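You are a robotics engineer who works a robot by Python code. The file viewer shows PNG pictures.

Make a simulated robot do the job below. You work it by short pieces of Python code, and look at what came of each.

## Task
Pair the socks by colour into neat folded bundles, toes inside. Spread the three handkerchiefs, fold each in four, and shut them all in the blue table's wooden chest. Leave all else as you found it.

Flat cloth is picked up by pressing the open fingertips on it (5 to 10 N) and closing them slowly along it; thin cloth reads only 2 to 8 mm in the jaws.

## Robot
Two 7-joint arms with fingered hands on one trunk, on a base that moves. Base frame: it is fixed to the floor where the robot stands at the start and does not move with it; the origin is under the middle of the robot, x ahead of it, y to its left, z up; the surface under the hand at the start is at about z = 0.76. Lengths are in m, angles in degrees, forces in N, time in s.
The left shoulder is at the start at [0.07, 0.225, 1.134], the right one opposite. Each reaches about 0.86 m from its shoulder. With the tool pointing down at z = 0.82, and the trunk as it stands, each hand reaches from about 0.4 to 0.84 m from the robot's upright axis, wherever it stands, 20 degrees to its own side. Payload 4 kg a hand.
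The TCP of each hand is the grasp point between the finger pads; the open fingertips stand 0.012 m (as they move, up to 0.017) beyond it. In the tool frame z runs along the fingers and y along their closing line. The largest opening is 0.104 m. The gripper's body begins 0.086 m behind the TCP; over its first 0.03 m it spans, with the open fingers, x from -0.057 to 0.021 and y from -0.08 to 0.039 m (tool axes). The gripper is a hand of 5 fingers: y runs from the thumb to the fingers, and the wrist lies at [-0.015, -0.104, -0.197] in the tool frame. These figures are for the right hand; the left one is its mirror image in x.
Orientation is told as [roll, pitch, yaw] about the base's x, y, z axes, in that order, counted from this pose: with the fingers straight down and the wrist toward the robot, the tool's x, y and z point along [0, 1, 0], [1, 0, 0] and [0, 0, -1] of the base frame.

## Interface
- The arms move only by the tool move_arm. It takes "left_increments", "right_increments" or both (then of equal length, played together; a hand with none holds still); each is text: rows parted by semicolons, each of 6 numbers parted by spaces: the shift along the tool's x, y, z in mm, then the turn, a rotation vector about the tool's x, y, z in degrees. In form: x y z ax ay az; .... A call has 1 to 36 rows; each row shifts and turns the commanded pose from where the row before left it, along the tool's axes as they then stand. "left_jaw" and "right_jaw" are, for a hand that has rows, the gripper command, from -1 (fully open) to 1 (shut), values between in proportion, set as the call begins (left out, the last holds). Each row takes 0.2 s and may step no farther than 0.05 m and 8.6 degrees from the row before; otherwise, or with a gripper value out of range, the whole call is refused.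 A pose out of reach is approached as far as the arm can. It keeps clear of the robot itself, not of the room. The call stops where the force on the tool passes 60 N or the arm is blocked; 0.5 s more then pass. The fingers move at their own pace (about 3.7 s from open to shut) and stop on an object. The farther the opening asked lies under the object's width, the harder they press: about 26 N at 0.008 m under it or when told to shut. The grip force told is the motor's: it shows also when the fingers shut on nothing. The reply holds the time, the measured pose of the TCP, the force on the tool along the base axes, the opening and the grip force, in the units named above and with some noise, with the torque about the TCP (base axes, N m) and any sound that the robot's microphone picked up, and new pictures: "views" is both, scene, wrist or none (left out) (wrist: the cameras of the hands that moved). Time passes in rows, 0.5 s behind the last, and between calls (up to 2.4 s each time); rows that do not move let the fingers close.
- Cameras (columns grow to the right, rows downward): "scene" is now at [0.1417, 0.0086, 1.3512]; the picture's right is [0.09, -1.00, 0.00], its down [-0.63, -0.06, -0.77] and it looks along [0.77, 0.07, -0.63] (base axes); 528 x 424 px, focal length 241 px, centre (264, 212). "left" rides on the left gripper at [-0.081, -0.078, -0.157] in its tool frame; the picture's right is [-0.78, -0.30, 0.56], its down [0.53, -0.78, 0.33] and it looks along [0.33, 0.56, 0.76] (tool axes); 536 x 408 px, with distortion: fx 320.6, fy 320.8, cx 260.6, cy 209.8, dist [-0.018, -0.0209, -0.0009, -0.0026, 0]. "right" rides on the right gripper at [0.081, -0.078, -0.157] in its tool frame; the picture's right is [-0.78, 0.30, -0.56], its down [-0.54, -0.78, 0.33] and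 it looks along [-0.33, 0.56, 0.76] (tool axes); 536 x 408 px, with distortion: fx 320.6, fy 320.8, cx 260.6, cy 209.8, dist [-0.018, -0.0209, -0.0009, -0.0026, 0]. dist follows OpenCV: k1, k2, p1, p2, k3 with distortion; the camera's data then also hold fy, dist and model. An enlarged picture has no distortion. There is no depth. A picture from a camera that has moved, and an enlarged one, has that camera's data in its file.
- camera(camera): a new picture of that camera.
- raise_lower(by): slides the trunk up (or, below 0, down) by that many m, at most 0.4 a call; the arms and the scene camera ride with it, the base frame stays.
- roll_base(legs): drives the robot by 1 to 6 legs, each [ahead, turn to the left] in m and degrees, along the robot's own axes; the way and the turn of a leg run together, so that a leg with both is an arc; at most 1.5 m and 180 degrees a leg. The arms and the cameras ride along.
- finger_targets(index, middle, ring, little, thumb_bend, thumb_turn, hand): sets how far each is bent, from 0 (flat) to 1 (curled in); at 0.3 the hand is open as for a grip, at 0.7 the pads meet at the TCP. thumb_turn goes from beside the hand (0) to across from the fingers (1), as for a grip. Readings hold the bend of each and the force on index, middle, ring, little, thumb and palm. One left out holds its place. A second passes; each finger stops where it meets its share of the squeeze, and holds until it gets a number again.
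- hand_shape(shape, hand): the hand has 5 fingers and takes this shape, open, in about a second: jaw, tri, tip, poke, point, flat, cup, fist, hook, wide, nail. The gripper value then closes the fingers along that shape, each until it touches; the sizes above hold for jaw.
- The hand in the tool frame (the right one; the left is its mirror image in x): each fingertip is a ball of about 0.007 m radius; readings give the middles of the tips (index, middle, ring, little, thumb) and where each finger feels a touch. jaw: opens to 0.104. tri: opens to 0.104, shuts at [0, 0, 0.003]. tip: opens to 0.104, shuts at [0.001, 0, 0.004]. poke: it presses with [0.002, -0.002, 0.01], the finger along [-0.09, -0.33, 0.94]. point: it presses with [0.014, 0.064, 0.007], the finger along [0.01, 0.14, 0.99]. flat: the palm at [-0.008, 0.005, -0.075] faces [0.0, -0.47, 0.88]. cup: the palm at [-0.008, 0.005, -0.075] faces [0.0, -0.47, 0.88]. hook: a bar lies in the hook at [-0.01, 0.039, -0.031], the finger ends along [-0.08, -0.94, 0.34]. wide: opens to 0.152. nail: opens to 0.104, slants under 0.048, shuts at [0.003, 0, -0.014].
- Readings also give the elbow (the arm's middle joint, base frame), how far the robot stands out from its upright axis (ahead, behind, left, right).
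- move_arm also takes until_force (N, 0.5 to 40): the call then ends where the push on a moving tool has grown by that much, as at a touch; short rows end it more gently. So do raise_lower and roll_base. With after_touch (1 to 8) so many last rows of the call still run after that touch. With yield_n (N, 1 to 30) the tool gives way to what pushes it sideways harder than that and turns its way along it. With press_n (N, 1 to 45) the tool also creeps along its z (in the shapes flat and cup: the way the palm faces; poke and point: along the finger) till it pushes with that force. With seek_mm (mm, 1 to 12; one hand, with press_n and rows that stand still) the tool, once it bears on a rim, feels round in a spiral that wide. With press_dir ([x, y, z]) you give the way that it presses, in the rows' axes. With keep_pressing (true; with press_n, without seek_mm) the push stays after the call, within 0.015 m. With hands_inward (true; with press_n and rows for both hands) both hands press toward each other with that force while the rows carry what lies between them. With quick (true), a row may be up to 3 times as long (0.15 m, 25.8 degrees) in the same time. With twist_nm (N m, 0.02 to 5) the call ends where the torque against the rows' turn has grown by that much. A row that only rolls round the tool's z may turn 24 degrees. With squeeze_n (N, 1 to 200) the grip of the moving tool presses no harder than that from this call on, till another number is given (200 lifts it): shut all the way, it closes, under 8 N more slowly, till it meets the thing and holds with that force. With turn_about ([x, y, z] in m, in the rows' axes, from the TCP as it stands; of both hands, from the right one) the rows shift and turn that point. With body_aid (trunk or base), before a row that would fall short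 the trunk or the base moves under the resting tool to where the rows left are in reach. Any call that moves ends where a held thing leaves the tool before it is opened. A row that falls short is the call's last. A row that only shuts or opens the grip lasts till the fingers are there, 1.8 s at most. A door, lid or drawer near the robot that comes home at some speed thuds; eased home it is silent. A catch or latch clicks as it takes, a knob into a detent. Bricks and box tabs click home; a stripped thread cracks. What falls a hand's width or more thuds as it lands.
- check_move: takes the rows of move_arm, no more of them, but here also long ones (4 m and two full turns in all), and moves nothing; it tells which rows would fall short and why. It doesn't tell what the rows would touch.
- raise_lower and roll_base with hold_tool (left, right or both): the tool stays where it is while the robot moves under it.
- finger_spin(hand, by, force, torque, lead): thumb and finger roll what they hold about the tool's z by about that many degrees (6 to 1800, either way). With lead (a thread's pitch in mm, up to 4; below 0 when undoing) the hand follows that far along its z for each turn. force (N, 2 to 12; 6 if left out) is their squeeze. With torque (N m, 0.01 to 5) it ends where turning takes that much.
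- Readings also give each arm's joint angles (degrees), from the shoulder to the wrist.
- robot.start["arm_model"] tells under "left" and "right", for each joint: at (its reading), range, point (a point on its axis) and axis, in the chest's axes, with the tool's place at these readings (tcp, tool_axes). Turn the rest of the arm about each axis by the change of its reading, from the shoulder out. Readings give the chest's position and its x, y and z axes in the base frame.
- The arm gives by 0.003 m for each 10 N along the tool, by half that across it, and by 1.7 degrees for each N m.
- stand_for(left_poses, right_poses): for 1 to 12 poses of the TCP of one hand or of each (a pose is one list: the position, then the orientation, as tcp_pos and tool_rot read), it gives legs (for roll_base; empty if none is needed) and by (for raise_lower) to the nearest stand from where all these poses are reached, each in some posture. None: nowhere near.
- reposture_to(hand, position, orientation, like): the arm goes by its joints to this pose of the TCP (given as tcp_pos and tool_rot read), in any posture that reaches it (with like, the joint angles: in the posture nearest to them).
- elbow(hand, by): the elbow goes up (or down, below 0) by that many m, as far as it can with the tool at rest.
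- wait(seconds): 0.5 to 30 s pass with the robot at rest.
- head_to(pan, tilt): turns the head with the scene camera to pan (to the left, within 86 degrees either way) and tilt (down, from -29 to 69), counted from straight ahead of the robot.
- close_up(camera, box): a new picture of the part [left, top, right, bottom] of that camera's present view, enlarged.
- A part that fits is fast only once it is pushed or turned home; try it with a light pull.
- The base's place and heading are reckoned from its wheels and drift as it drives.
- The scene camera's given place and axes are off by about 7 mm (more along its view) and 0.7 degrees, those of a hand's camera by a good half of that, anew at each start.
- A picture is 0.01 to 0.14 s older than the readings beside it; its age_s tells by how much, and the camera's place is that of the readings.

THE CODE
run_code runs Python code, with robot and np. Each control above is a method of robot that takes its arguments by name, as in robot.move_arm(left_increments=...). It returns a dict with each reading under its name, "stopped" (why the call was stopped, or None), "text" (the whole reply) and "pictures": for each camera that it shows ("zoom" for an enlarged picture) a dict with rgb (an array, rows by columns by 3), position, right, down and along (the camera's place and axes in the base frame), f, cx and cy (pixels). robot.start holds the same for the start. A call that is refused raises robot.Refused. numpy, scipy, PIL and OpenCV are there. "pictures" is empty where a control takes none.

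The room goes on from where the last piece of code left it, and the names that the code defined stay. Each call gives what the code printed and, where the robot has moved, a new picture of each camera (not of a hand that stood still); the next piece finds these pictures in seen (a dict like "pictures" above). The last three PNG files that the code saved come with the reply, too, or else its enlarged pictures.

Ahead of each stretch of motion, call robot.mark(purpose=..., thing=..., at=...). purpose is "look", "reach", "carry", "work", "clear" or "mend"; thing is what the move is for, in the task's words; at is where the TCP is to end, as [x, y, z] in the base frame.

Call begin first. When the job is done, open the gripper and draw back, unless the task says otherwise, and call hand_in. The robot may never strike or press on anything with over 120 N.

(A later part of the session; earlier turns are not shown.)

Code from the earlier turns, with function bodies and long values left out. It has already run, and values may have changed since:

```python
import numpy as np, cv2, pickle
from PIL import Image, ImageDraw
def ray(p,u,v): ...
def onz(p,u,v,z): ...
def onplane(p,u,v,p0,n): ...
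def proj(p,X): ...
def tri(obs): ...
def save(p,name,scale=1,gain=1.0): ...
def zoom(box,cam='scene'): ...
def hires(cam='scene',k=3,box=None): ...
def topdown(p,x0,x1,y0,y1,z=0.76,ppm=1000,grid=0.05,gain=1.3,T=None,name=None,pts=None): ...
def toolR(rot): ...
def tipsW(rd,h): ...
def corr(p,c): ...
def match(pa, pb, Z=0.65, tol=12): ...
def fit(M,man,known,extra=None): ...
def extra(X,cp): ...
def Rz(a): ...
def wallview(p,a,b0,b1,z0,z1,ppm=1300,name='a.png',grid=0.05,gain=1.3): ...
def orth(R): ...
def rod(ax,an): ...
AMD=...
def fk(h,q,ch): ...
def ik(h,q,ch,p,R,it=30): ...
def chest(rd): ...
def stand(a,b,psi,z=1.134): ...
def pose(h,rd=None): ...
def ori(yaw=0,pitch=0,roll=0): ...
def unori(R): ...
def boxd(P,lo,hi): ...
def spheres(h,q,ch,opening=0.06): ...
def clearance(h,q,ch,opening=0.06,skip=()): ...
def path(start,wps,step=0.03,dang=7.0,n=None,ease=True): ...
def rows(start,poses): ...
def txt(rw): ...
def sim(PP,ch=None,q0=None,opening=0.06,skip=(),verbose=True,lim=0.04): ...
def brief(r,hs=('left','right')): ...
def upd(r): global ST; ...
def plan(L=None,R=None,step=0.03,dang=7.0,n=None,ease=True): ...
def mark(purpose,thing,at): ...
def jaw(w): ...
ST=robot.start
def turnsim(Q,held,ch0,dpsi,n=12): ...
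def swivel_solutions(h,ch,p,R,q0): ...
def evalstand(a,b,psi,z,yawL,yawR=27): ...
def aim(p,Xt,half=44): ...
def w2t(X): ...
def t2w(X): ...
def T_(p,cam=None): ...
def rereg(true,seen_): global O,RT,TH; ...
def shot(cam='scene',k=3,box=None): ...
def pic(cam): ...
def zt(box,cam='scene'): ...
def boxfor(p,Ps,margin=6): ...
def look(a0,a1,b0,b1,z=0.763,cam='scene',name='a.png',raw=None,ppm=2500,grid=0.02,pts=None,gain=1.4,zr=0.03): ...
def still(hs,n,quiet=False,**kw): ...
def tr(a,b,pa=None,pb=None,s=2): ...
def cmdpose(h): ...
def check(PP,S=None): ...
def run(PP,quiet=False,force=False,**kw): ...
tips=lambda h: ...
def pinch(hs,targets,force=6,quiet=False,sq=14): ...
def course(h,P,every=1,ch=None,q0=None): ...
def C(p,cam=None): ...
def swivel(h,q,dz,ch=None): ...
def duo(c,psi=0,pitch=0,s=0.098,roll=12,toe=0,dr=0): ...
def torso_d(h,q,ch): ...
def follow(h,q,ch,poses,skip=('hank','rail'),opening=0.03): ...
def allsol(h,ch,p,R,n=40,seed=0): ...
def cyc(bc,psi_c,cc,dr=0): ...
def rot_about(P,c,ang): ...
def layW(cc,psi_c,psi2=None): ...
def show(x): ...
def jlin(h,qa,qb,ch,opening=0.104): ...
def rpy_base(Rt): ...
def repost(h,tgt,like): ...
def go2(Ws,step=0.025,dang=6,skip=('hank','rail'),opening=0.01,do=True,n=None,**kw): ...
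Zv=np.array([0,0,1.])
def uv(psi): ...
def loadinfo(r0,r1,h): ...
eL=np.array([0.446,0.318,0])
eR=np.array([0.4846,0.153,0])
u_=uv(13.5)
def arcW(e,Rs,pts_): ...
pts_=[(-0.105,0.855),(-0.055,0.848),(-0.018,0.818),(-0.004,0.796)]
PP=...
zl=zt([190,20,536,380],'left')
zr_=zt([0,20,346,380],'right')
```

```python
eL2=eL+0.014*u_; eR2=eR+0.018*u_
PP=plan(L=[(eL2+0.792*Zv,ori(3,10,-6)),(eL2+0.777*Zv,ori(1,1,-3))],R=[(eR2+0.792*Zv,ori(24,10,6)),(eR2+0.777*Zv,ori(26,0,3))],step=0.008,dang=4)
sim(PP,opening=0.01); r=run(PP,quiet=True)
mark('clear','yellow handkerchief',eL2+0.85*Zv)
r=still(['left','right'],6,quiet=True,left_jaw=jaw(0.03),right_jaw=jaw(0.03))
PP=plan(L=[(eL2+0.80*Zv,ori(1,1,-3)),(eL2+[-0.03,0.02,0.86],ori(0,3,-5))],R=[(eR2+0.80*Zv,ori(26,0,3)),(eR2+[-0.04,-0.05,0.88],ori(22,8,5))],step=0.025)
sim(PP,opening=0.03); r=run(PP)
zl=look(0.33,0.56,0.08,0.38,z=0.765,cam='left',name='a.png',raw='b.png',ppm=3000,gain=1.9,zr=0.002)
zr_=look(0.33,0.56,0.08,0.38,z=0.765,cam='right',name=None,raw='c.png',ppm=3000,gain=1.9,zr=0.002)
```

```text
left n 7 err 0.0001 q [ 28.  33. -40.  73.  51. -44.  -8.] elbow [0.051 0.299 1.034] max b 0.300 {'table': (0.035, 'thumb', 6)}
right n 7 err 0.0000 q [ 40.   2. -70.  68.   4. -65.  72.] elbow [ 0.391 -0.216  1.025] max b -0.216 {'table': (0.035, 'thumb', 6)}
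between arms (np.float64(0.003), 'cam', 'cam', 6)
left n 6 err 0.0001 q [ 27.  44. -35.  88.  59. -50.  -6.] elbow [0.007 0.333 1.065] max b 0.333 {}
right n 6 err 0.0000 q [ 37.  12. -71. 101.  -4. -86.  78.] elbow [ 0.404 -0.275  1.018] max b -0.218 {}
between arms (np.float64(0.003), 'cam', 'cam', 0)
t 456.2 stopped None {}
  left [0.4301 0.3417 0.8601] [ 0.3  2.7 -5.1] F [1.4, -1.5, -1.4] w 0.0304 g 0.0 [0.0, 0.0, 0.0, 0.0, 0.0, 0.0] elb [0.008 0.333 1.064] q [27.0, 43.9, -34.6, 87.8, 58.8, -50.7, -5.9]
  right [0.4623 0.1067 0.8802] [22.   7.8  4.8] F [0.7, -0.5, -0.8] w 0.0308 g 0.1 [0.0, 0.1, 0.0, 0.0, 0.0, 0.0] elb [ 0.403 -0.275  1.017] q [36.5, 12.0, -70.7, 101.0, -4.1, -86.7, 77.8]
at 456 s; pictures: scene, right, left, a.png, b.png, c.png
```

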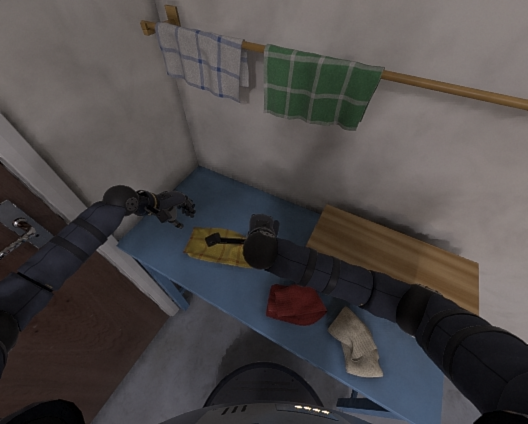

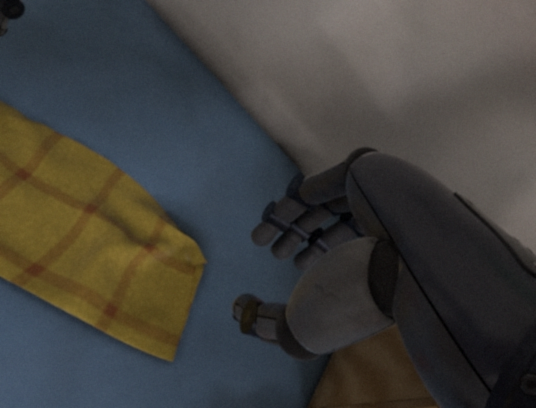

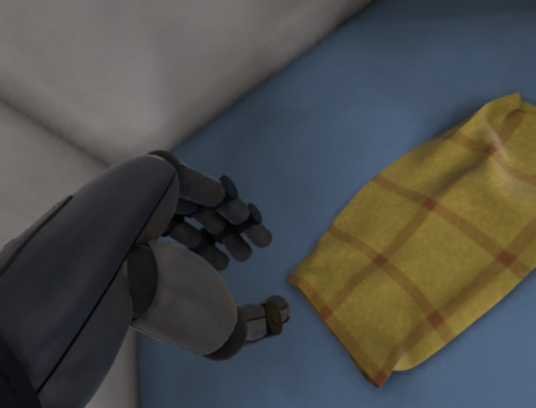

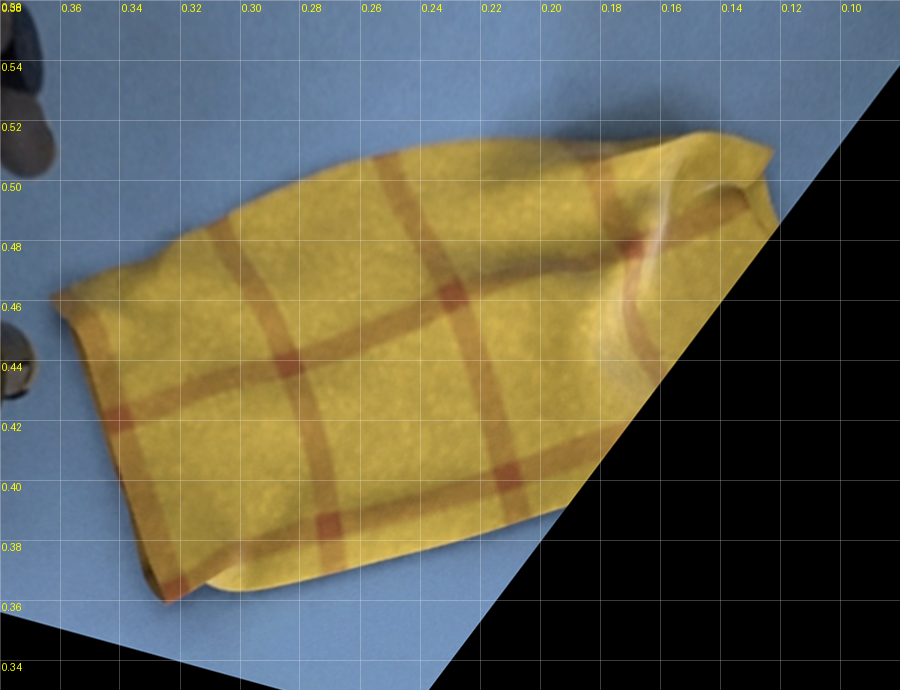

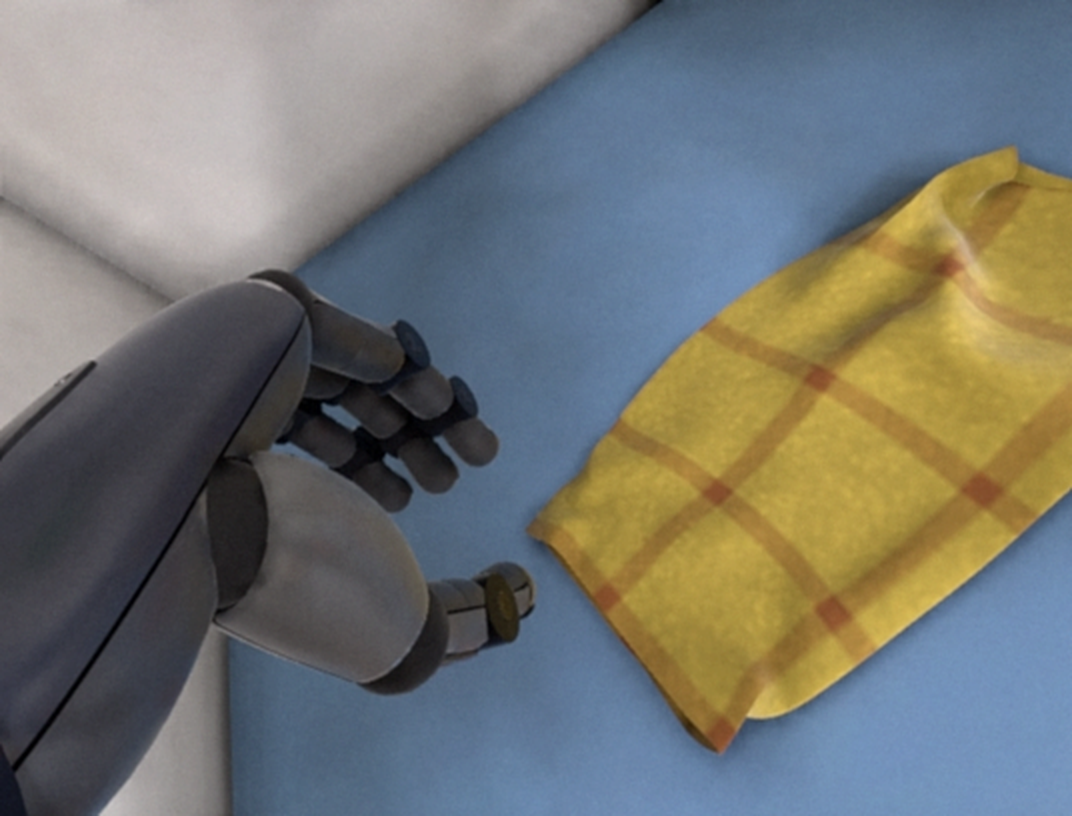

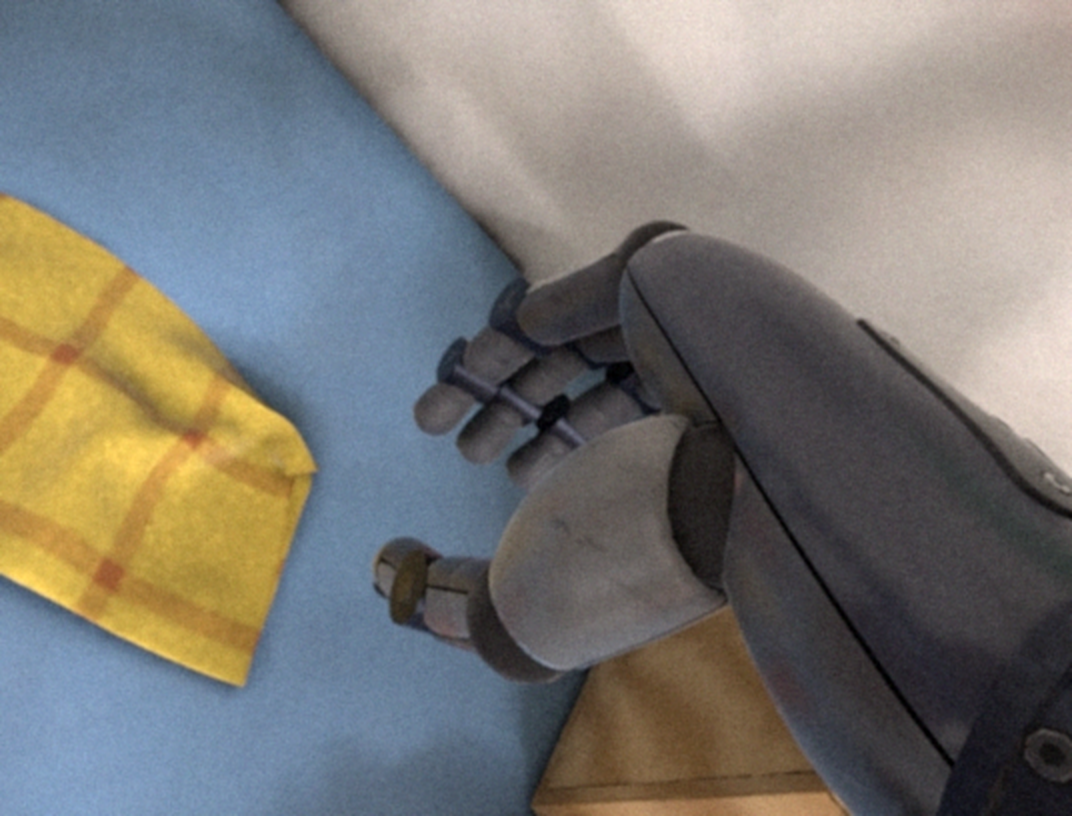

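```python
HG=np.array([0.663,0.891]); BAR=np.array([0.454,0.897])
def barpos(th,b=-0.232):
    t=np.radians(th); d=BAR-HG
    return np.array([HG[0]+d[0]*np.cos(t)+d[1]*np.sin(t),b,HG[1]-d[0]*np.sin(t)+d[1]*np.cos(t)])
def lidpose(th,roll=10,yaw=0):
    R=ori(yaw,58-0.36*th,roll); return (barpos(th)+0.002*R[:,2],R)
q0_=np.radians(ST['right_joint angles'])
for roll,yaw in ((10,0),(20,0),(0,0),(10,10)):
    g=lidpose(0,roll,yaw)
    Pa=path(pose('right'),[([0.41,-0.05,0.935],ori(12,30,8)),(g[0]-0.05*g[1][:,2]+[0,0.01,0],g[1]),g],step=0.03)
    ra=follow('right',q0_,chest(ST),Pa,skip=('chest','chandle')); Pb=[lidpose(t,roll,yaw) for t in range(4,104,4)]
    rb=follow('right',ra['Q'][-1],chest(ST),Pb,skip=('chest','chandle','hank'))
    print(roll,yaw,*show(ra),'\n    ',*show(rb),check({'right':Pa+Pb[2::3]}))
```

```text
['right hand would fall short: row 18, 19, 20, 21, 22 (row 18: joint 4 at its end (1 is at the shoulder); short by 0.018 m and 2.0 degrees; another posture of the arm reaches the last pose; with body_aid the robot looks for a place from which the rows are in reach)']
10 0 {'err': 0.0002, 'margin': 2, 'jm': (6, 12), 'cl': (0.213, 'hank', 'upper', 0), 'torso': 0.014} [  12.   53.  -95.  117.  -78. -109.  121.] 
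     {'err': 0.0473, 'margin': 1, 'jm': (4, 7), 'cl': (-0.001, 'wall', 'fing', 24), 'torso': 0.074} [ 51.  76. -55. 123.  25. -67.  84.] False
['right hand would fall short: row 18, 19, 20, 21, 22 (row 18: joint 4 at its end (1 is at the shoulder); short by 0.01 m and 1.0 degrees; another posture of the arm reaches the last pose; with body_aid the robot looks for a place from which the rows are in reach)']
20 0 {'err': 0.0001, 'margin': 6, 'jm': (6, 12), 'cl': (0.106, 'table', 'fore', 14), 'torso': 0.021} [  16.   57. -101.  116.  -81. -104.  132.] 
     {'err': 0.0392, 'margin': 1, 'jm': (4, 7), 'cl': (-0.005, 'wall', 'fing', 24), 'torso': 0.076} [ 46.  82. -54. 122.  25. -52.  91.] False
['right hand would fall short: row 18, 19, 20, 21, 22 (row 18: joint 4 at its end (1 is at the shoulder); short by 0.015 m and 2.0 degrees; another posture of the arm reaches the last pose; with body_aid the robot looks for a place from which the rows are in reach)']
0 0 {'err': 0.0, 'margin': 3, 'jm': (6, 12), 'cl': (0.213, 'hank', 'upper', 0), 'torso': 0.001} [   1.   47.  -80.  116.  -80. -108.  109.] 
     {'err': 0.0413, 'margin': 1, 'jm': (4, 7), 'cl': (0.002, 'wall', 'fing', 24), 'torso': 0.053} [ 52.  69. -53. 123.  22. -81.  76.] False
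['right hand would fall short: row 18, 19, 20, 21, 22 (row 18: joint 4 at its end (1 is at the shoulder); short by 0.018 m and 2.0 degrees; another posture of the arm reaches the last pose; with body_aid the robot looks for a place from which the rows are in reach)']
10 10 {'err': 0.0, 'margin': 8, 'jm': (6, 12), 'cl': (0.213, 'hank', 'upper', 0), 'torso': 0.022} [  17.   58. -102.  117.  -81. -102.  127.] 
     {'err': 0.0429, 'margin': 1, 'jm': (4, 7), 'cl': (-0.01, 'wall', 'fing', 24), 'torso': 0.076} [ 47.  81. -52. 121.  31. -53.  76.] False
at 456 s; pictures: scene
```

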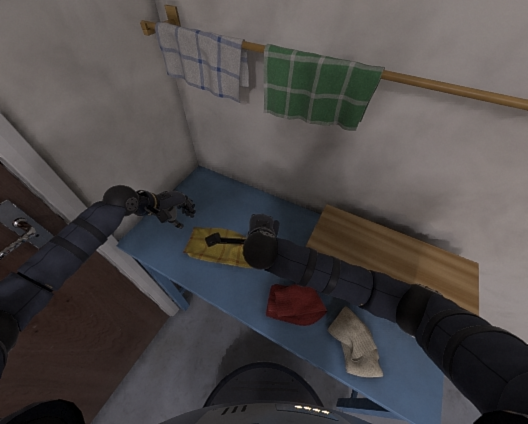

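```python
import inspect
import dis, types
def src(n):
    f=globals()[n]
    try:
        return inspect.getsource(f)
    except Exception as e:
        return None
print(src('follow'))
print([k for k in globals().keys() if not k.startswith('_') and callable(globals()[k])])
print(ST['text'])
p=shot('scene',2)
```

```text
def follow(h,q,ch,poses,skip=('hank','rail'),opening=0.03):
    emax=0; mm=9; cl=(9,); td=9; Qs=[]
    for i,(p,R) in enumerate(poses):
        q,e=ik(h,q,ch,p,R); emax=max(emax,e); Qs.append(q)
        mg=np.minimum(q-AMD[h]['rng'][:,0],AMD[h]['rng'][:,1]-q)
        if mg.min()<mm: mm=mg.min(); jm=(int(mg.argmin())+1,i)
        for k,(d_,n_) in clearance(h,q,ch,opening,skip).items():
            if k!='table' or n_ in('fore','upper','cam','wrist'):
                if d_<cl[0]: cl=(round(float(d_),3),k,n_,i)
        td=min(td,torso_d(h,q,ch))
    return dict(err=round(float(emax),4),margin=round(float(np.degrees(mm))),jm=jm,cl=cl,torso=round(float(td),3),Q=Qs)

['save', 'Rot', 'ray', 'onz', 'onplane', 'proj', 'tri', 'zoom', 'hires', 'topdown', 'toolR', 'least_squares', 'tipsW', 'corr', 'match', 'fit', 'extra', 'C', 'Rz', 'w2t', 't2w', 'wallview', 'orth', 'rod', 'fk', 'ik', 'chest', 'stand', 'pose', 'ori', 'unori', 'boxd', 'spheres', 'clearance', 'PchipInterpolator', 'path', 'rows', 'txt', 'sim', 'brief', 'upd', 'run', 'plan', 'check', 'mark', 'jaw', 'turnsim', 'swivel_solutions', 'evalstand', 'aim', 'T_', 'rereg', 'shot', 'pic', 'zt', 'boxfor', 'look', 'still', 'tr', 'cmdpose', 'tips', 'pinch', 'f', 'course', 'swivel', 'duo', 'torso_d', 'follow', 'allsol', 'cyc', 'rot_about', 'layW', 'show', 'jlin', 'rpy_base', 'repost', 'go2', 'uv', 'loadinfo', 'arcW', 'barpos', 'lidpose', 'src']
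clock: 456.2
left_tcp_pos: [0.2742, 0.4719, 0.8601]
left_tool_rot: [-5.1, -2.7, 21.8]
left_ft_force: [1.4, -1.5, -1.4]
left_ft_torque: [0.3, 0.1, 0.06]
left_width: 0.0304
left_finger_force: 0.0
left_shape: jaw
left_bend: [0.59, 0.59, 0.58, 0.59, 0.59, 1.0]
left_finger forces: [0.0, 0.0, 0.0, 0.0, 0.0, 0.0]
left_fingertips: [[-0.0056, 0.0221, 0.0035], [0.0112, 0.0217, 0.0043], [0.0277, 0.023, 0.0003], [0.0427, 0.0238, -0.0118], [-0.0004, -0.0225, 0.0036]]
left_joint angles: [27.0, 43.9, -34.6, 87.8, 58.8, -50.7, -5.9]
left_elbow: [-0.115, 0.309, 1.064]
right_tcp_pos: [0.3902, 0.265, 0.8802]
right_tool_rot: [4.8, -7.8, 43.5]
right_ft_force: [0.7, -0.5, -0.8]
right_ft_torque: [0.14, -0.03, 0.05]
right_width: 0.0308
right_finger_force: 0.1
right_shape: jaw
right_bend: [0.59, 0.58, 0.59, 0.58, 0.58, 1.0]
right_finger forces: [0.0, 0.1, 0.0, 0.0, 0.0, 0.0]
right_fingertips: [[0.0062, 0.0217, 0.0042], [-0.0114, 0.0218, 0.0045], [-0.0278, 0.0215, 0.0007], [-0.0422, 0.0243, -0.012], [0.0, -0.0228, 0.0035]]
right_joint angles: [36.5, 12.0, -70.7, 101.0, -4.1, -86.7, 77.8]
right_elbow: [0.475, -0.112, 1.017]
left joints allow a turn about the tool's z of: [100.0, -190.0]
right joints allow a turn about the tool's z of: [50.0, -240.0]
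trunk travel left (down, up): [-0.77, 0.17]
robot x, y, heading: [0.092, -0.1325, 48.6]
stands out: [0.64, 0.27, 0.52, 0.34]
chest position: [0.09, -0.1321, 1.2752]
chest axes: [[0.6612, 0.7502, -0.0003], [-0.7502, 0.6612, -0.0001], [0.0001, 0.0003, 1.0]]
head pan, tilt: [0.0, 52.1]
at 456 s; pictures: 1080_zoom.png, 1081_zoom.png, 1082_zoom.png
```

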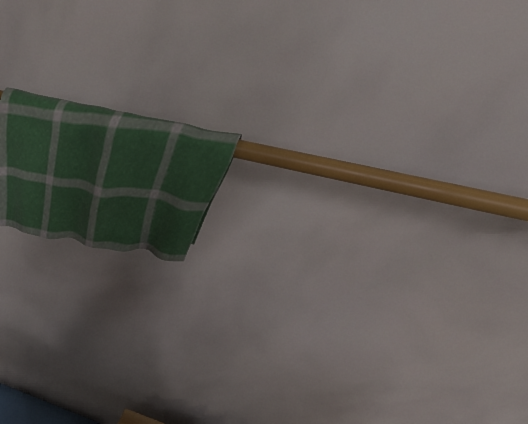

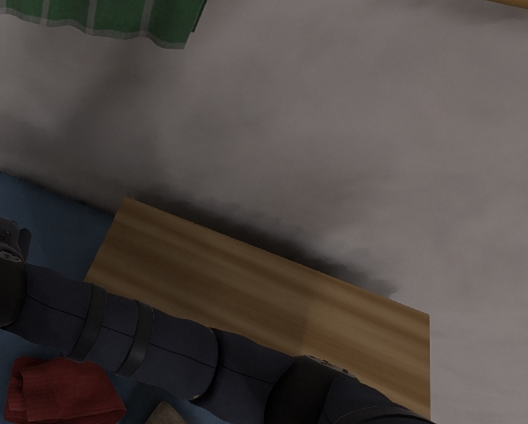

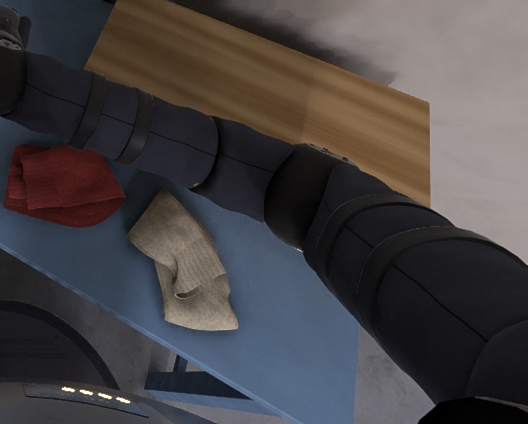

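```python
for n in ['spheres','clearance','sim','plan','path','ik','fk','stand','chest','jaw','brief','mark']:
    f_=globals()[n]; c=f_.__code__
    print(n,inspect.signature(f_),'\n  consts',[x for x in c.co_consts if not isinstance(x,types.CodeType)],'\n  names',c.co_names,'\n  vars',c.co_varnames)
q=np.radians(ST['right_joint angles']); S_,N_=spheres('right',q,chest(ST)); p_,R_=pose('right')
for s,n_ in zip(S_,N_): print(n_,((s[:3]-p_)@R_).round(3),s[3].round(3))
print(np.degrees(AMD['right']['rng']).round(), np.degrees(AMD['left']['rng']).round())
```

```text
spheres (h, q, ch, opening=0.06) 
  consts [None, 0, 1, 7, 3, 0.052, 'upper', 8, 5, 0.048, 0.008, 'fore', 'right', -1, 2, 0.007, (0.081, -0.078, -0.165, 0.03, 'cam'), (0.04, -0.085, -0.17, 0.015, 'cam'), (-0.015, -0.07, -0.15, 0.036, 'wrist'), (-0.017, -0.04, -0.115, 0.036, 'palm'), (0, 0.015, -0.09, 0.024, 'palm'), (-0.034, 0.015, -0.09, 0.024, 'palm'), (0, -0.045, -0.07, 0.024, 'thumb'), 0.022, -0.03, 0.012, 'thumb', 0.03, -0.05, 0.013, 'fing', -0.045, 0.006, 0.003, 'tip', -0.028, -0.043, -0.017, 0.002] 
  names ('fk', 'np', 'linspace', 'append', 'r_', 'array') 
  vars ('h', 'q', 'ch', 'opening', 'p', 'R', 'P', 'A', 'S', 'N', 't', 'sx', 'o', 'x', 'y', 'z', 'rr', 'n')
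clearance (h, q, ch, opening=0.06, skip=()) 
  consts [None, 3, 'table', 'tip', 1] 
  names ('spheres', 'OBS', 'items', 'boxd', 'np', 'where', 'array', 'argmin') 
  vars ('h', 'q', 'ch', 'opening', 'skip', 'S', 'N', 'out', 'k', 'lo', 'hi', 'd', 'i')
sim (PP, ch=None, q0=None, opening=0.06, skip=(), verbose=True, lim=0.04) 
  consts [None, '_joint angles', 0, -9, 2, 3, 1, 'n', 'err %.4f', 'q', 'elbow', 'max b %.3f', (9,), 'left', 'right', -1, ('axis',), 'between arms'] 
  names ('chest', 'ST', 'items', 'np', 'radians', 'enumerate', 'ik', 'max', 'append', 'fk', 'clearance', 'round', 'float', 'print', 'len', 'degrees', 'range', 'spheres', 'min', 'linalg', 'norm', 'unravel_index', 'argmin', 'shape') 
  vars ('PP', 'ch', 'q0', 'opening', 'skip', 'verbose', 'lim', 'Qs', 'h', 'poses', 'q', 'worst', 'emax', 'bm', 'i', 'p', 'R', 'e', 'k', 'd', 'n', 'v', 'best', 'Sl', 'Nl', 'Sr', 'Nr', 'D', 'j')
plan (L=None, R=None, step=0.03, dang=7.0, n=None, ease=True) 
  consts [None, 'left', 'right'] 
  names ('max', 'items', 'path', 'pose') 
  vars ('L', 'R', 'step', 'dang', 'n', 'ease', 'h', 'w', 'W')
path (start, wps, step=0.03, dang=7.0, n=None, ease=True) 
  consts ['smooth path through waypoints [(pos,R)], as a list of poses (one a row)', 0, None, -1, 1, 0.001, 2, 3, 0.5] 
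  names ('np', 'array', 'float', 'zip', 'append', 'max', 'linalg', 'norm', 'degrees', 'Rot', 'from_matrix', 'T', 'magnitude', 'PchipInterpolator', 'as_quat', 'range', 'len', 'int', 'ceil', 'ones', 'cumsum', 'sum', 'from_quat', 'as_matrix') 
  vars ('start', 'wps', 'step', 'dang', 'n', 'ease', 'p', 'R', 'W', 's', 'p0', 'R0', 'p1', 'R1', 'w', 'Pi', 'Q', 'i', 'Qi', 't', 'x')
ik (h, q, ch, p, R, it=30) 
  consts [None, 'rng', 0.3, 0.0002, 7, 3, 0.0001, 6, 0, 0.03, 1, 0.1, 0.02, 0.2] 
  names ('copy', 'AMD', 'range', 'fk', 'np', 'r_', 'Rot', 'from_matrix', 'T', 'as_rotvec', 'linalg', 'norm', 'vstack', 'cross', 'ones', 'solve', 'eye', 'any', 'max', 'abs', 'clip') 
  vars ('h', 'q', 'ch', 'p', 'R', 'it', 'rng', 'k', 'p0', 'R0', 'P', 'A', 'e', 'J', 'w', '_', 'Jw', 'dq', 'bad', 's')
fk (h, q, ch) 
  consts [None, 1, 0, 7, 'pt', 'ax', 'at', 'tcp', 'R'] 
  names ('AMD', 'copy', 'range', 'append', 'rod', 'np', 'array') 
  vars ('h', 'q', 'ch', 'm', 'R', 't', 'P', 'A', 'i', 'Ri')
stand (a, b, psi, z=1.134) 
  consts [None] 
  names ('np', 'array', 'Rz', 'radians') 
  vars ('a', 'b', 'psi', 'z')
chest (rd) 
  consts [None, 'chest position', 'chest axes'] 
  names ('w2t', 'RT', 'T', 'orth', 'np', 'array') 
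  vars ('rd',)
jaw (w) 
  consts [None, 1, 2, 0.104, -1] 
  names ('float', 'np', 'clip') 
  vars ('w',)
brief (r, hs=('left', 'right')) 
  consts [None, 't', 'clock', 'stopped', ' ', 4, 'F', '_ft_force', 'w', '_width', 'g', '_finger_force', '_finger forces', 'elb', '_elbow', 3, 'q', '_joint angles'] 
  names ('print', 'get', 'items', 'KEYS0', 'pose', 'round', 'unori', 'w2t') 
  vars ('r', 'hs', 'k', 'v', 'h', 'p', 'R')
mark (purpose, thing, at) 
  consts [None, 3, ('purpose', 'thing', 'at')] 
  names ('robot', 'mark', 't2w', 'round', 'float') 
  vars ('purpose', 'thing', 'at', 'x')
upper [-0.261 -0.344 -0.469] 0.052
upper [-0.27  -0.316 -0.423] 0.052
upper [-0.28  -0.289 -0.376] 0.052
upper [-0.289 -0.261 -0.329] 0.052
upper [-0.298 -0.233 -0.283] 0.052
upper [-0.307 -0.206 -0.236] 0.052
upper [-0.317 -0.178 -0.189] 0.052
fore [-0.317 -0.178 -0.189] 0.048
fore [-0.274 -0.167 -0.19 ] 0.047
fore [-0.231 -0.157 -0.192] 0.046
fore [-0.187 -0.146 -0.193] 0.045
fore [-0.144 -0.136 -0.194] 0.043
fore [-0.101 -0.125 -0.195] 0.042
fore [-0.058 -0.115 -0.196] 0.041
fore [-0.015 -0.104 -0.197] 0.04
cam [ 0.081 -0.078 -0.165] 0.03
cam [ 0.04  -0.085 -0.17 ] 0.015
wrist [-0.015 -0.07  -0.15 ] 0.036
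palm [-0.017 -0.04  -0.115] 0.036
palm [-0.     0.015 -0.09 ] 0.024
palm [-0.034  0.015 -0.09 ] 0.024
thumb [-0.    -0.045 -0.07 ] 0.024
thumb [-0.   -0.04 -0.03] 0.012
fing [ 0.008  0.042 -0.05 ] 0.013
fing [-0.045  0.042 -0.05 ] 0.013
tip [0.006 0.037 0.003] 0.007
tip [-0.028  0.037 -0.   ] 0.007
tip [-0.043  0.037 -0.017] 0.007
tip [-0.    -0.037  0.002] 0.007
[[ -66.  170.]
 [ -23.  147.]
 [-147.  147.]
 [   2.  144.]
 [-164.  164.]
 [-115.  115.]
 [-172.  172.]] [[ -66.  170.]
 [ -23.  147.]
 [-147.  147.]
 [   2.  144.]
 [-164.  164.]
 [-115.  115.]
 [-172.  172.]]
at 456 s; pictures: none, as the robot has not moved
```

```python
import itertools,time
ch=chest(ST)
def lidP(th,b,p0,p1,r0,r1,yaw=0,deep=0.007):
    t=th/100; R=ori(yaw,p0+(p1-p0)*t,r0+(r1-r0)*t); return (barpos(th,b)+deep*R[:,2],R)
res=[]
t0=time.time()
sk=('hank','rail','chest','chandle')
for h,rolls,bs in [('right',[(20,-10),(10,-10),(0,-20),(-10,-20),(-20,-20),(0,0)],[-0.22]),('left',[(0,0),(-10,-10),(-20,-20),(-25,-15)],[-0.245])]:
    for (r0,r1),b,(p0,p1) in itertools.product(rolls,bs,[(58,45),(45,45),(35,45),(70,55)]):
        q0=np.radians(ST[h+'_joint angles'])
        P0=lidP(0,b,p0,p1,r0,r1)
        pre=(P0[0]-0.05*P0[1][:,2],P0[1])
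        st=pose(h)
        mid=((st[0]+pre[0])/2*[1,1,0]+[-0.02,0,0.97],ori(0,p0*0.6,r0*0.5))
        PA=path(st,[mid,pre,P0],0.03,6.5)
        x=follow(h,q0,ch,PA,skip=sk)
        y=follow(h,x['Q'][-1],ch,[lidP(t,b,p0,p1,r0,r1) for t in np.arange(5,101,5)],skip=sk,opening=0.01)
        print(h,(r0,r1),(p0,p1),'| app',x['err'],x['margin'],x['jm'],x['torso'],np.degrees(x['Q'][-1]).round(),'| arc',y['err'],y['margin'],y['jm'],y['cl'],y['torso'])
print(time.time()-t0)
```

```text
right (20, -10) (58, 45) | app 0.0001 2 (6, 6) 0.014 [  13.   55.  -96.  115.  -81. -102.  130.] | arc 0.012 1 (4, 8) (0.009, 'wall', 'tip', 19) 0.076
right (20, -10) (45, 45) | app 0.0001 3 (4, 9) 0.033 [  7.  60. -86. 124. -71. -91. 129.] | arc 0.0263 1 (4, 5) (0.009, 'wall', 'tip', 19) 0.087
right (20, -10) (35, 45) | app 0.0134 1 (4, 8) 0.05 [  2.  63. -78. 131. -61. -84. 127.] | arc 0.0372 1 (4, 3) (0.009, 'wall', 'tip', 19) 0.101
right (20, -10) (70, 55) | app 0.0001 2 (6, 13) 0.003 [  15.   51.  -99.  105.  -89. -109.  130.] | arc 0.0 4 (4, 11) (0.009, 'wall', 'tip', 19) 0.075
right (10, -10) (58, 45) | app 0.0 2 (6, 4) 0.006 [   8.   51.  -88.  116.  -79. -105.  119.] | arc 0.0083 1 (4, 8) (0.009, 'wall', 'tip', 19) 0.069
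right (10, -10) (45, 45) | app 0.0001 4 (4, 9) 0.025 [ -2.  54. -74. 125. -70. -94. 115.] | arc 0.022 1 (4, 5) (0.009, 'wall', 'tip', 19) 0.075
right (10, -10) (35, 45) | app 0.008 1 (4, 9) 0.044 [ -7.  56. -65. 132. -58. -88. 111.] | arc 0.0326 1 (4, 3) (0.009, 'wall', 'tip', 19) 0.086
right (10, -10) (70, 55) | app 0.0002 2 (6, 13) -0.004 [   7.   47.  -88.  106.  -89. -109.  121.] | arc 0.0 5 (4, 11) (0.009, 'wall', 'tip', 19) 0.07
right (0, -20) (58, 45) | app 0.0001 3 (6, 6) -0.001 [   3.   45.  -81.  115.  -79. -108.  109.] | arc 0.0 2 (4, 9) (0.008, 'wall', 'tip', 19) 0.051
right (0, -20) (45, 45) | app 0.0 3 (6, 6) 0.017 [  -3.   48.  -71.  125.  -68. -100.  103.] | arc 0.0075 1 (4, 6) (0.008, 'wall', 'tip', 19) 0.059
right (0, -20) (35, 45) | app 0.0001 2 (4, 10) 0.036 [ -9.  48. -60. 131. -58. -94.  97.] | arc 0.0173 1 (4, 4) (0.008, 'wall', 'tip', 19) 0.071
right (0, -20) (70, 55) | app 0.0001 2 (6, 12) -0.01 [   1.   41.  -78.  105.  -91. -109.  112.] | arc 0.0 6 (6, 0) (0.009, 'wall', 'tip', 19) 0.052
right (-10, -20) (58, 45) | app 0.0 2 (6, 12) -0.005 [  -1.   39.  -72.  113.  -81. -109.   98.] | arc 0.0 4 (4, 10) (0.008, 'wall', 'tip', 19) 0.042
right (-10, -20) (45, 45) | app 0.0 2 (6, 5) 0.012 [  -4.   41.  -67.  123.  -69. -105.   92.] | arc 0.0001 2 (4, 9) (0.008, 'wall', 'tip', 19) 0.05
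right (-10, -20) (35, 45) | app 0.0001 3 (6, 5) 0.031 [ -9.  40. -57. 129. -60. -99.  84.] | arc 0.0063 1 (4, 6) (0.008, 'wall', 'tip', 19) 0.062
right (-10, -20) (70, 55) | app 0.0001 2 (6, 13) -0.01 [  -4.   35.  -69.  103.  -93. -110.  103.] | arc 0.0 5 (6, 0) (0.009, 'wall', 'tip', 19) 0.044
right (-20, -20) (58, 45) | app 0.0 2 (6, 12) 0.001 [  -5.   31.  -64.  110.  -85. -110.   89.] | arc 0.0 5 (6, 0) (0.008, 'wall', 'tip', 19) 0.042
right (-20, -20) (45, 45) | app 0.0001 2 (6, 10) 0.015 [  -5.   33.  -62.  119.  -72. -109.   81.] | arc 0.0 4 (6, 5) (0.008, 'wall', 'tip', 19) 0.049
right (-20, -20) (35, 45) | app 0.0001 2 (6, 6) 0.033 [  -9.   32.  -54.  125.  -64. -104.   73.] | arc 0.0 2 (4, 8) (0.008, 'wall', 'tip', 19) 0.062
right (-20, -20) (70, 55) | app 0.0001 2 (6, 13) -0.001 [  -7.   28.  -61.  100.  -96. -110.   96.] | arc 0.0 5 (6, 0) (0.009, 'wall', 'tip', 19) 0.044
right (0, 0) (58, 45) | app 0.0001 3 (6, 6) -0.001 [   3.   45.  -81.  115.  -79. -108.  109.] | arc 0.0093 1 (4, 8) (0.009, 'wall', 'tip', 19) 0.052
right (0, 0) (45, 45) | app 0.0 3 (6, 6) 0.017 [  -3.   48.  -71.  125.  -68. -100.  103.] | arc 0.022 1 (4, 6) (0.009, 'wall', 'tip', 19) 0.06
right (0, 0) (35, 45) | app 0.0001 2 (4, 10) 0.036 [ -9.  48. -60. 131. -58. -94.  97.] | arc 0.0314 1 (4, 4) (0.009, 'wall', 'tip', 19) 0.072
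right (0, 0) (70, 55) | app 0.0001 2 (6, 12) -0.01 [   1.   41.  -78.  105.  -91. -109.  112.] | arc 0.0 5 (4, 11) (0.01, 'wall', 'tip', 19) 0.054
left (0, 0) (58, 45) | app 0.0001 8 (2, 23) -0.126 [  -9.  -15.  -66.   74. -119.  -42.  106.] | arc 0.0839 1 (2, 13) (0.006, 'wall', 'tip', 19) -0.13
left (0, 0) (45, 45) | app 0.0 9 (2, 23) -0.117 [ -8. -14. -68.  82. -87. -42.  77.] | arc 0.0817 1 (2, 12) (0.006, 'wall', 'tip', 19) -0.103
left (0, 0) (35, 45) | app 0.0 10 (2, 23) -0.072 [  2. -13. -76.  86. -61. -55.  64.] | arc 0.0979 1 (2, 12) (0.004, 'wall', 'tip', 19) -0.054
left (0, 0) (70, 55) | app 0.0001 2 (2, 23) -0.166 [-15. -21. -51.  62.  17.  48. -43.] | arc 0.0501 1 (2, 14) (0.021, 'wall', 'tip', 19) -0.135
left (-10, -10) (58, 45) | app 0.0002 2 (2, 22) -0.158 [-23. -21. -44.  78.   2.  21. -27.] | arc 0.0292 1 (2, 16) (0.014, 'wall', 'tip', 19) -0.139
left (-10, -10) (45, 45) | app 0.0001 5 (2, 22) -0.136 [-20. -18. -52.  87. -95. -16.  76.] | arc 0.0573 1 (2, 17) (0.003, 'wall', 'tip', 19) -0.137
left (-10, -10) (35, 45) | app 0.0 11 (4, 10) -0.07 [ -4. -11. -67.  91. -56. -41.  59.] | arc 0.0564 1 (2, 17) (0.003, 'wall', 'tip', 19) -0.06
left (-10, -10) (70, 55) | app 0.0001 2 (2, 22) -0.154 [-18. -21. -43.  67.  -7.  40. -19.] | arc 0.0325 1 (2, 17) (0.014, 'wall', 'tip', 19) -0.132
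left (-20, -20) (58, 45) | app 0.0 4 (2, 22) -0.115 [-21. -19. -42.  80. -26.  18.   8.] | arc 0.0138 1 (2, 19) (0.003, 'wall', 'tip', 19) -0.115
left (-20, -20) (45, 45) | app 0.0 5 (2, 22) -0.113 [-21. -18. -46.  89. -42.  -3.  29.] | arc 0.0138 1 (2, 19) (0.004, 'wall', 'tip', 19) -0.109
left (-20, -20) (35, 45) | app 0.0 12 (2, 22) -0.066 [ -9. -11. -58.  93. -42. -26.  46.] | arc 0.0138 1 (2, 19) (0.003, 'wall', 'tip', 19) -0.064
left (-20, -20) (70, 55) | app 0.0 6 (2, 22) -0.099 [-14. -17. -44.  70. -14.  36.  -2.] | arc 0.0131 1 (2, 19) (0.004, 'wall', 'tip', 19) -0.101
left (-25, -15) (58, 45) | app 0.0 9 (2, 22) -0.083 [-15. -14. -47.  81. -15.  17.   8.] | arc 0.028 1 (2, 18) (0.003, 'wall', 'tip', 19) -0.098
left (-25, -15) (45, 45) | app 0.0 9 (2, 22) -0.086 [-16. -14. -49.  89. -27.  -4.  23.] | arc 0.0291 1 (2, 18) (0.003, 'wall', 'tip', 19) -0.088
left (-25, -15) (35, 45) | app 0.0 12 (2, 22) -0.059 [ -9. -11. -56.  93. -30. -22.  38.] | arc 0.0308 1 (2, 18) (0.005, 'wall', 'tip', 19) -0.06
left (-25, -15) (70, 55) | app 0.0 11 (2, 22) -0.067 [ -9. -12. -50.  70.  -6.  35.  -1.] | arc 0.0284 1 (2, 8) (0.004, 'wall', 'tip', 19) -0.093
3.2485415935516357
at 456 s; pictures: none, as the robot has not moved
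```

```python
def chk(h,P):
    r=robot.check_move(**{h+'_increments':txt(rows(cmdpose(h),P))})
    return [l for l in r['text'].split('\n') if 'fingertips' not in l]
h='right'
for (r0,r1),(p0,p1),b in [((-15,-20),(58,45),-0.22),((-5,-20),(56,48),-0.22),((-20,-20),(50,48),-0.22),((10,-20),(58,50),-0.225)]:
    P0=lidP(0,b,p0,p1,r0,r1); pre=(P0[0]-0.045*P0[1][:,2]+[0,0,0.005],P0[1]); st=pose(h)
    mid=(np.array([0.45,-0.05,0.965]),ori(8,30,r0*0.4))
    PA=path(st,[mid,pre,P0],0.04,8)
    arc=[lidP(t,b,p0,p1,r0,r1) for t in np.arange(8,101,8)]
    x=follow(h,np.radians(ST[h+'_joint angles']),ch,PA+arc,skip=sk)
    print(len(PA),len(arc),show(x)); print(chk(h,PA+arc))
```

```text
11 12 ({'err': 0.0002, 'margin': 2, 'jm': (6, 8), 'cl': (0.016, 'wall', 'tip', 22), 'torso': 0.001}, array([ 26.,  43., -37., 122., -33., -96.,  57.]))
['every row is in reach']
12 12 ({'err': 0.0002, 'margin': 2, 'jm': (6, 9), 'cl': (0.016, 'wall', 'tip', 23), 'torso': 0.008}, array([ 32.,  49., -47., 122., -32., -99.,  65.]))
['every row is in reach']
11 12 ({'err': 0.0001, 'margin': 2, 'jm': (6, 8), 'cl': (0.016, 'wall', 'tip', 22), 'torso': 0.011}, array([ 24.,  41., -35., 122., -38., -94.,  57.]))
['every row is in reach']
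12 12 ({'err': 0.0001, 'margin': 2, 'jm': (6, 17), 'cl': (0.016, 'wall', 'tip', 23), 'torso': 0.031}, array([  45.,   56.,  -65.,  122.,  -27., -103.,   77.]))
['every row is in reach']
at 456 s; pictures: scene
```

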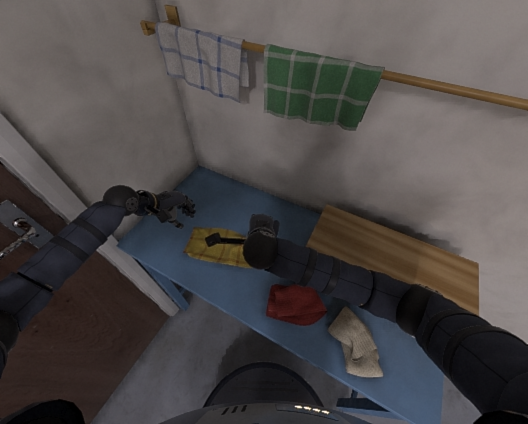

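```python
LP=dict(b=-0.228,p0=58,p1=48,r0=4,r1=-20)
P0=lidP(0,**LP); pre=(P0[0]-0.04*P0[1][:,2]+[0,0,0.004],P0[1])
mid=(np.array([0.45,-0.05,0.965]),ori(8,30,4))
PP=plan(R=[mid,pre],step=0.03,dang=6)
sim(PP,opening=0.03,skip=('hank','rail'))
mark('reach','chest handle',P0[0])
r=run(PP,right_jaw=jaw(0.028))
zl=pic('right'); zs=look(0.42,0.52,-0.32,-0.15,z=0.897,name=None,raw='b.png')
im=Image.fromarray(np.clip(zl['rgb']*1.5,0,255).astype(np.uint8)).resize((1072,816),Image.BICUBIC); d=ImageDraw.Draw(im)
for X in [[0.454,-0.19,0.897],[0.454,-0.283,0.897],[0.454,-0.228,0.897],[0.4815,-0.031,0.904],[0.4815,-0.4446,0.904],[0.4815,-0.2,0.904],[0.4815,-0.2,0.891],[0.4815,-0.3,0.891]]:
    u,v=proj(zl,np.array(X))*2; d.ellipse([u-3,v-3,u+3,v+3],outline=(0,255,255))
im.save('a.png')
```

```text
right n 14 err 0.0001 q [   6.   49.  -91.  122.  -83. -113.  109.] elbow [ 0.33  -0.521  1.045] max b -0.283 {'chandle': (0.025, 'tip', 13)}
t 459.5 stopped None {}
  right [ 0.4259 -0.2306  0.9167] [-0.3 58.   4.3] F [-0.9, -2.0, 1.1] w 0.0293 g 0.0 [0.0, 0.2, 0.0, 0.0, 0.1, 0.0] elb [ 0.264 -0.545  1.04 ] q [-13.1, 46.5, -68.6, 121.2, -89.7, -99.6, 108.4]
at 459 s; pictures: scene, right, b.png, a.png
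```

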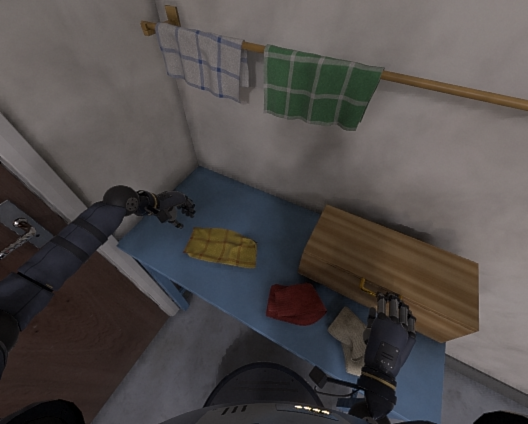

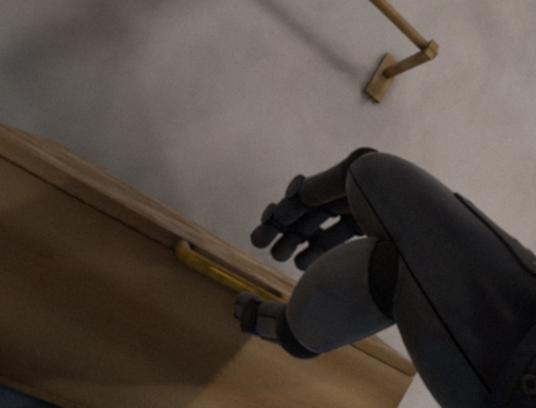

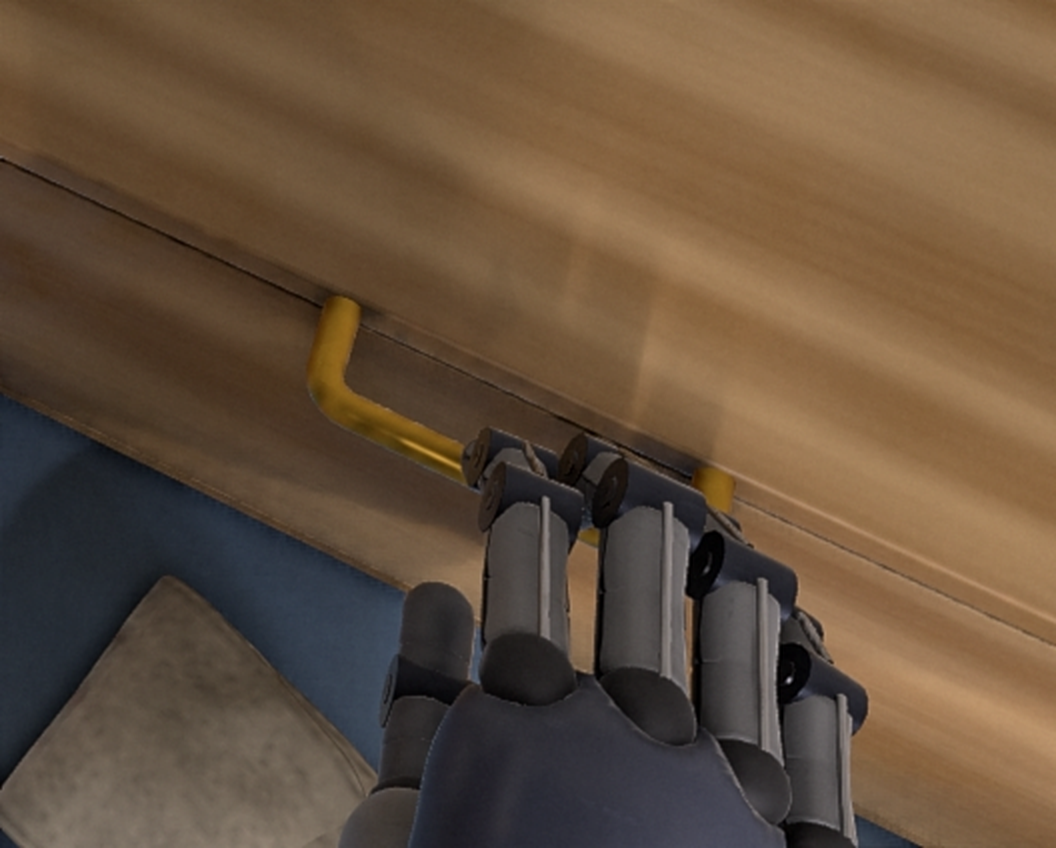

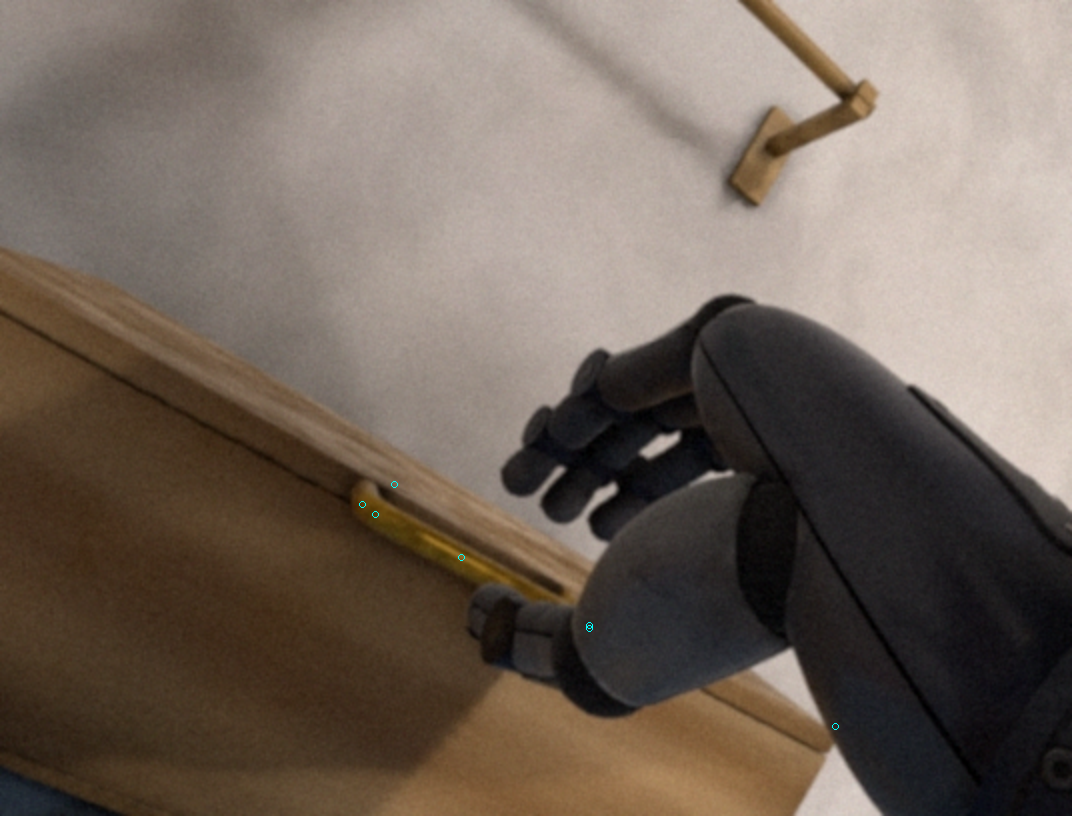

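```python
x=tr((325,393),(366,505))
LP['b']=-0.223
P0=lidP(0,**LP,deep=0.006); P0=(P0[0]-0.001*P0[1][:,1],P0[1])
arc=[lidP(t,**LP,deep=0.006) for t in np.arange(5,101,5)]
print(chk('right',[P0]+arc))
PP=plan(R=[P0],step=0.012)
r0=ST
r=run(PP)
r=still('right',1,right_jaw=1,squeeze_n=18)
print(r['right_fingertips'])
zl=zt([150,130,400,380],'right'); save(zl,'a.png',2,1.6)
```

```text
[ 0.457  -0.1928  0.897 ] [0.0013 0.0013]
['every row is in reach']
t 460.8 stopped None {}
  right [ 0.4584 -0.2226  0.8925] [-0.3 58.   4.3] F [-2.1, -2.5, 3.2] w 0.0293 g 0.1 [0.1, 0.0, 0.1, 0.1, 0.0, 0.1] elb [ 0.274 -0.534  1.032] q [-9.8, 45.2, -66.2, 115.4, -85.5, -96.0, 112.0]
t 462.5 stopped None {'left_mean force': [-0.44, -1.33, -2.15], 'right_mean force': [-0.98, -2.33, 3.21], 'right_touch': [[0.0069, 0.0059, -0.0032], [-0.0112, 0.0053, -0.0032], [-0.0278, 0.0062, -0.0032], [-0.0418, 0.0072, -0.0106], [0.0001, -0.0019, -0.0039]]}
  right [ 0.4589 -0.2225  0.8927] [-0.1 58.   4.2] F [0.4, -1.9, 2.7] w 0.0 g 15.2 [1.3, 1.1, 0.7, 1.0, 0.9, 0.1] elb [ 0.274 -0.534  1.033] q [-9.8, 45.3, -66.2, 115.5, -85.4, -95.9, 111.8]
[[0.0058, 0.0092, 0.0042], [-0.0107, 0.0059, 0.0044], [-0.028, 0.0086, 0.001], [-0.0422, 0.012, -0.0124], [-0.0007, -0.0064, 0.0029]]
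at 463 s; pictures: scene, right, a.png
```

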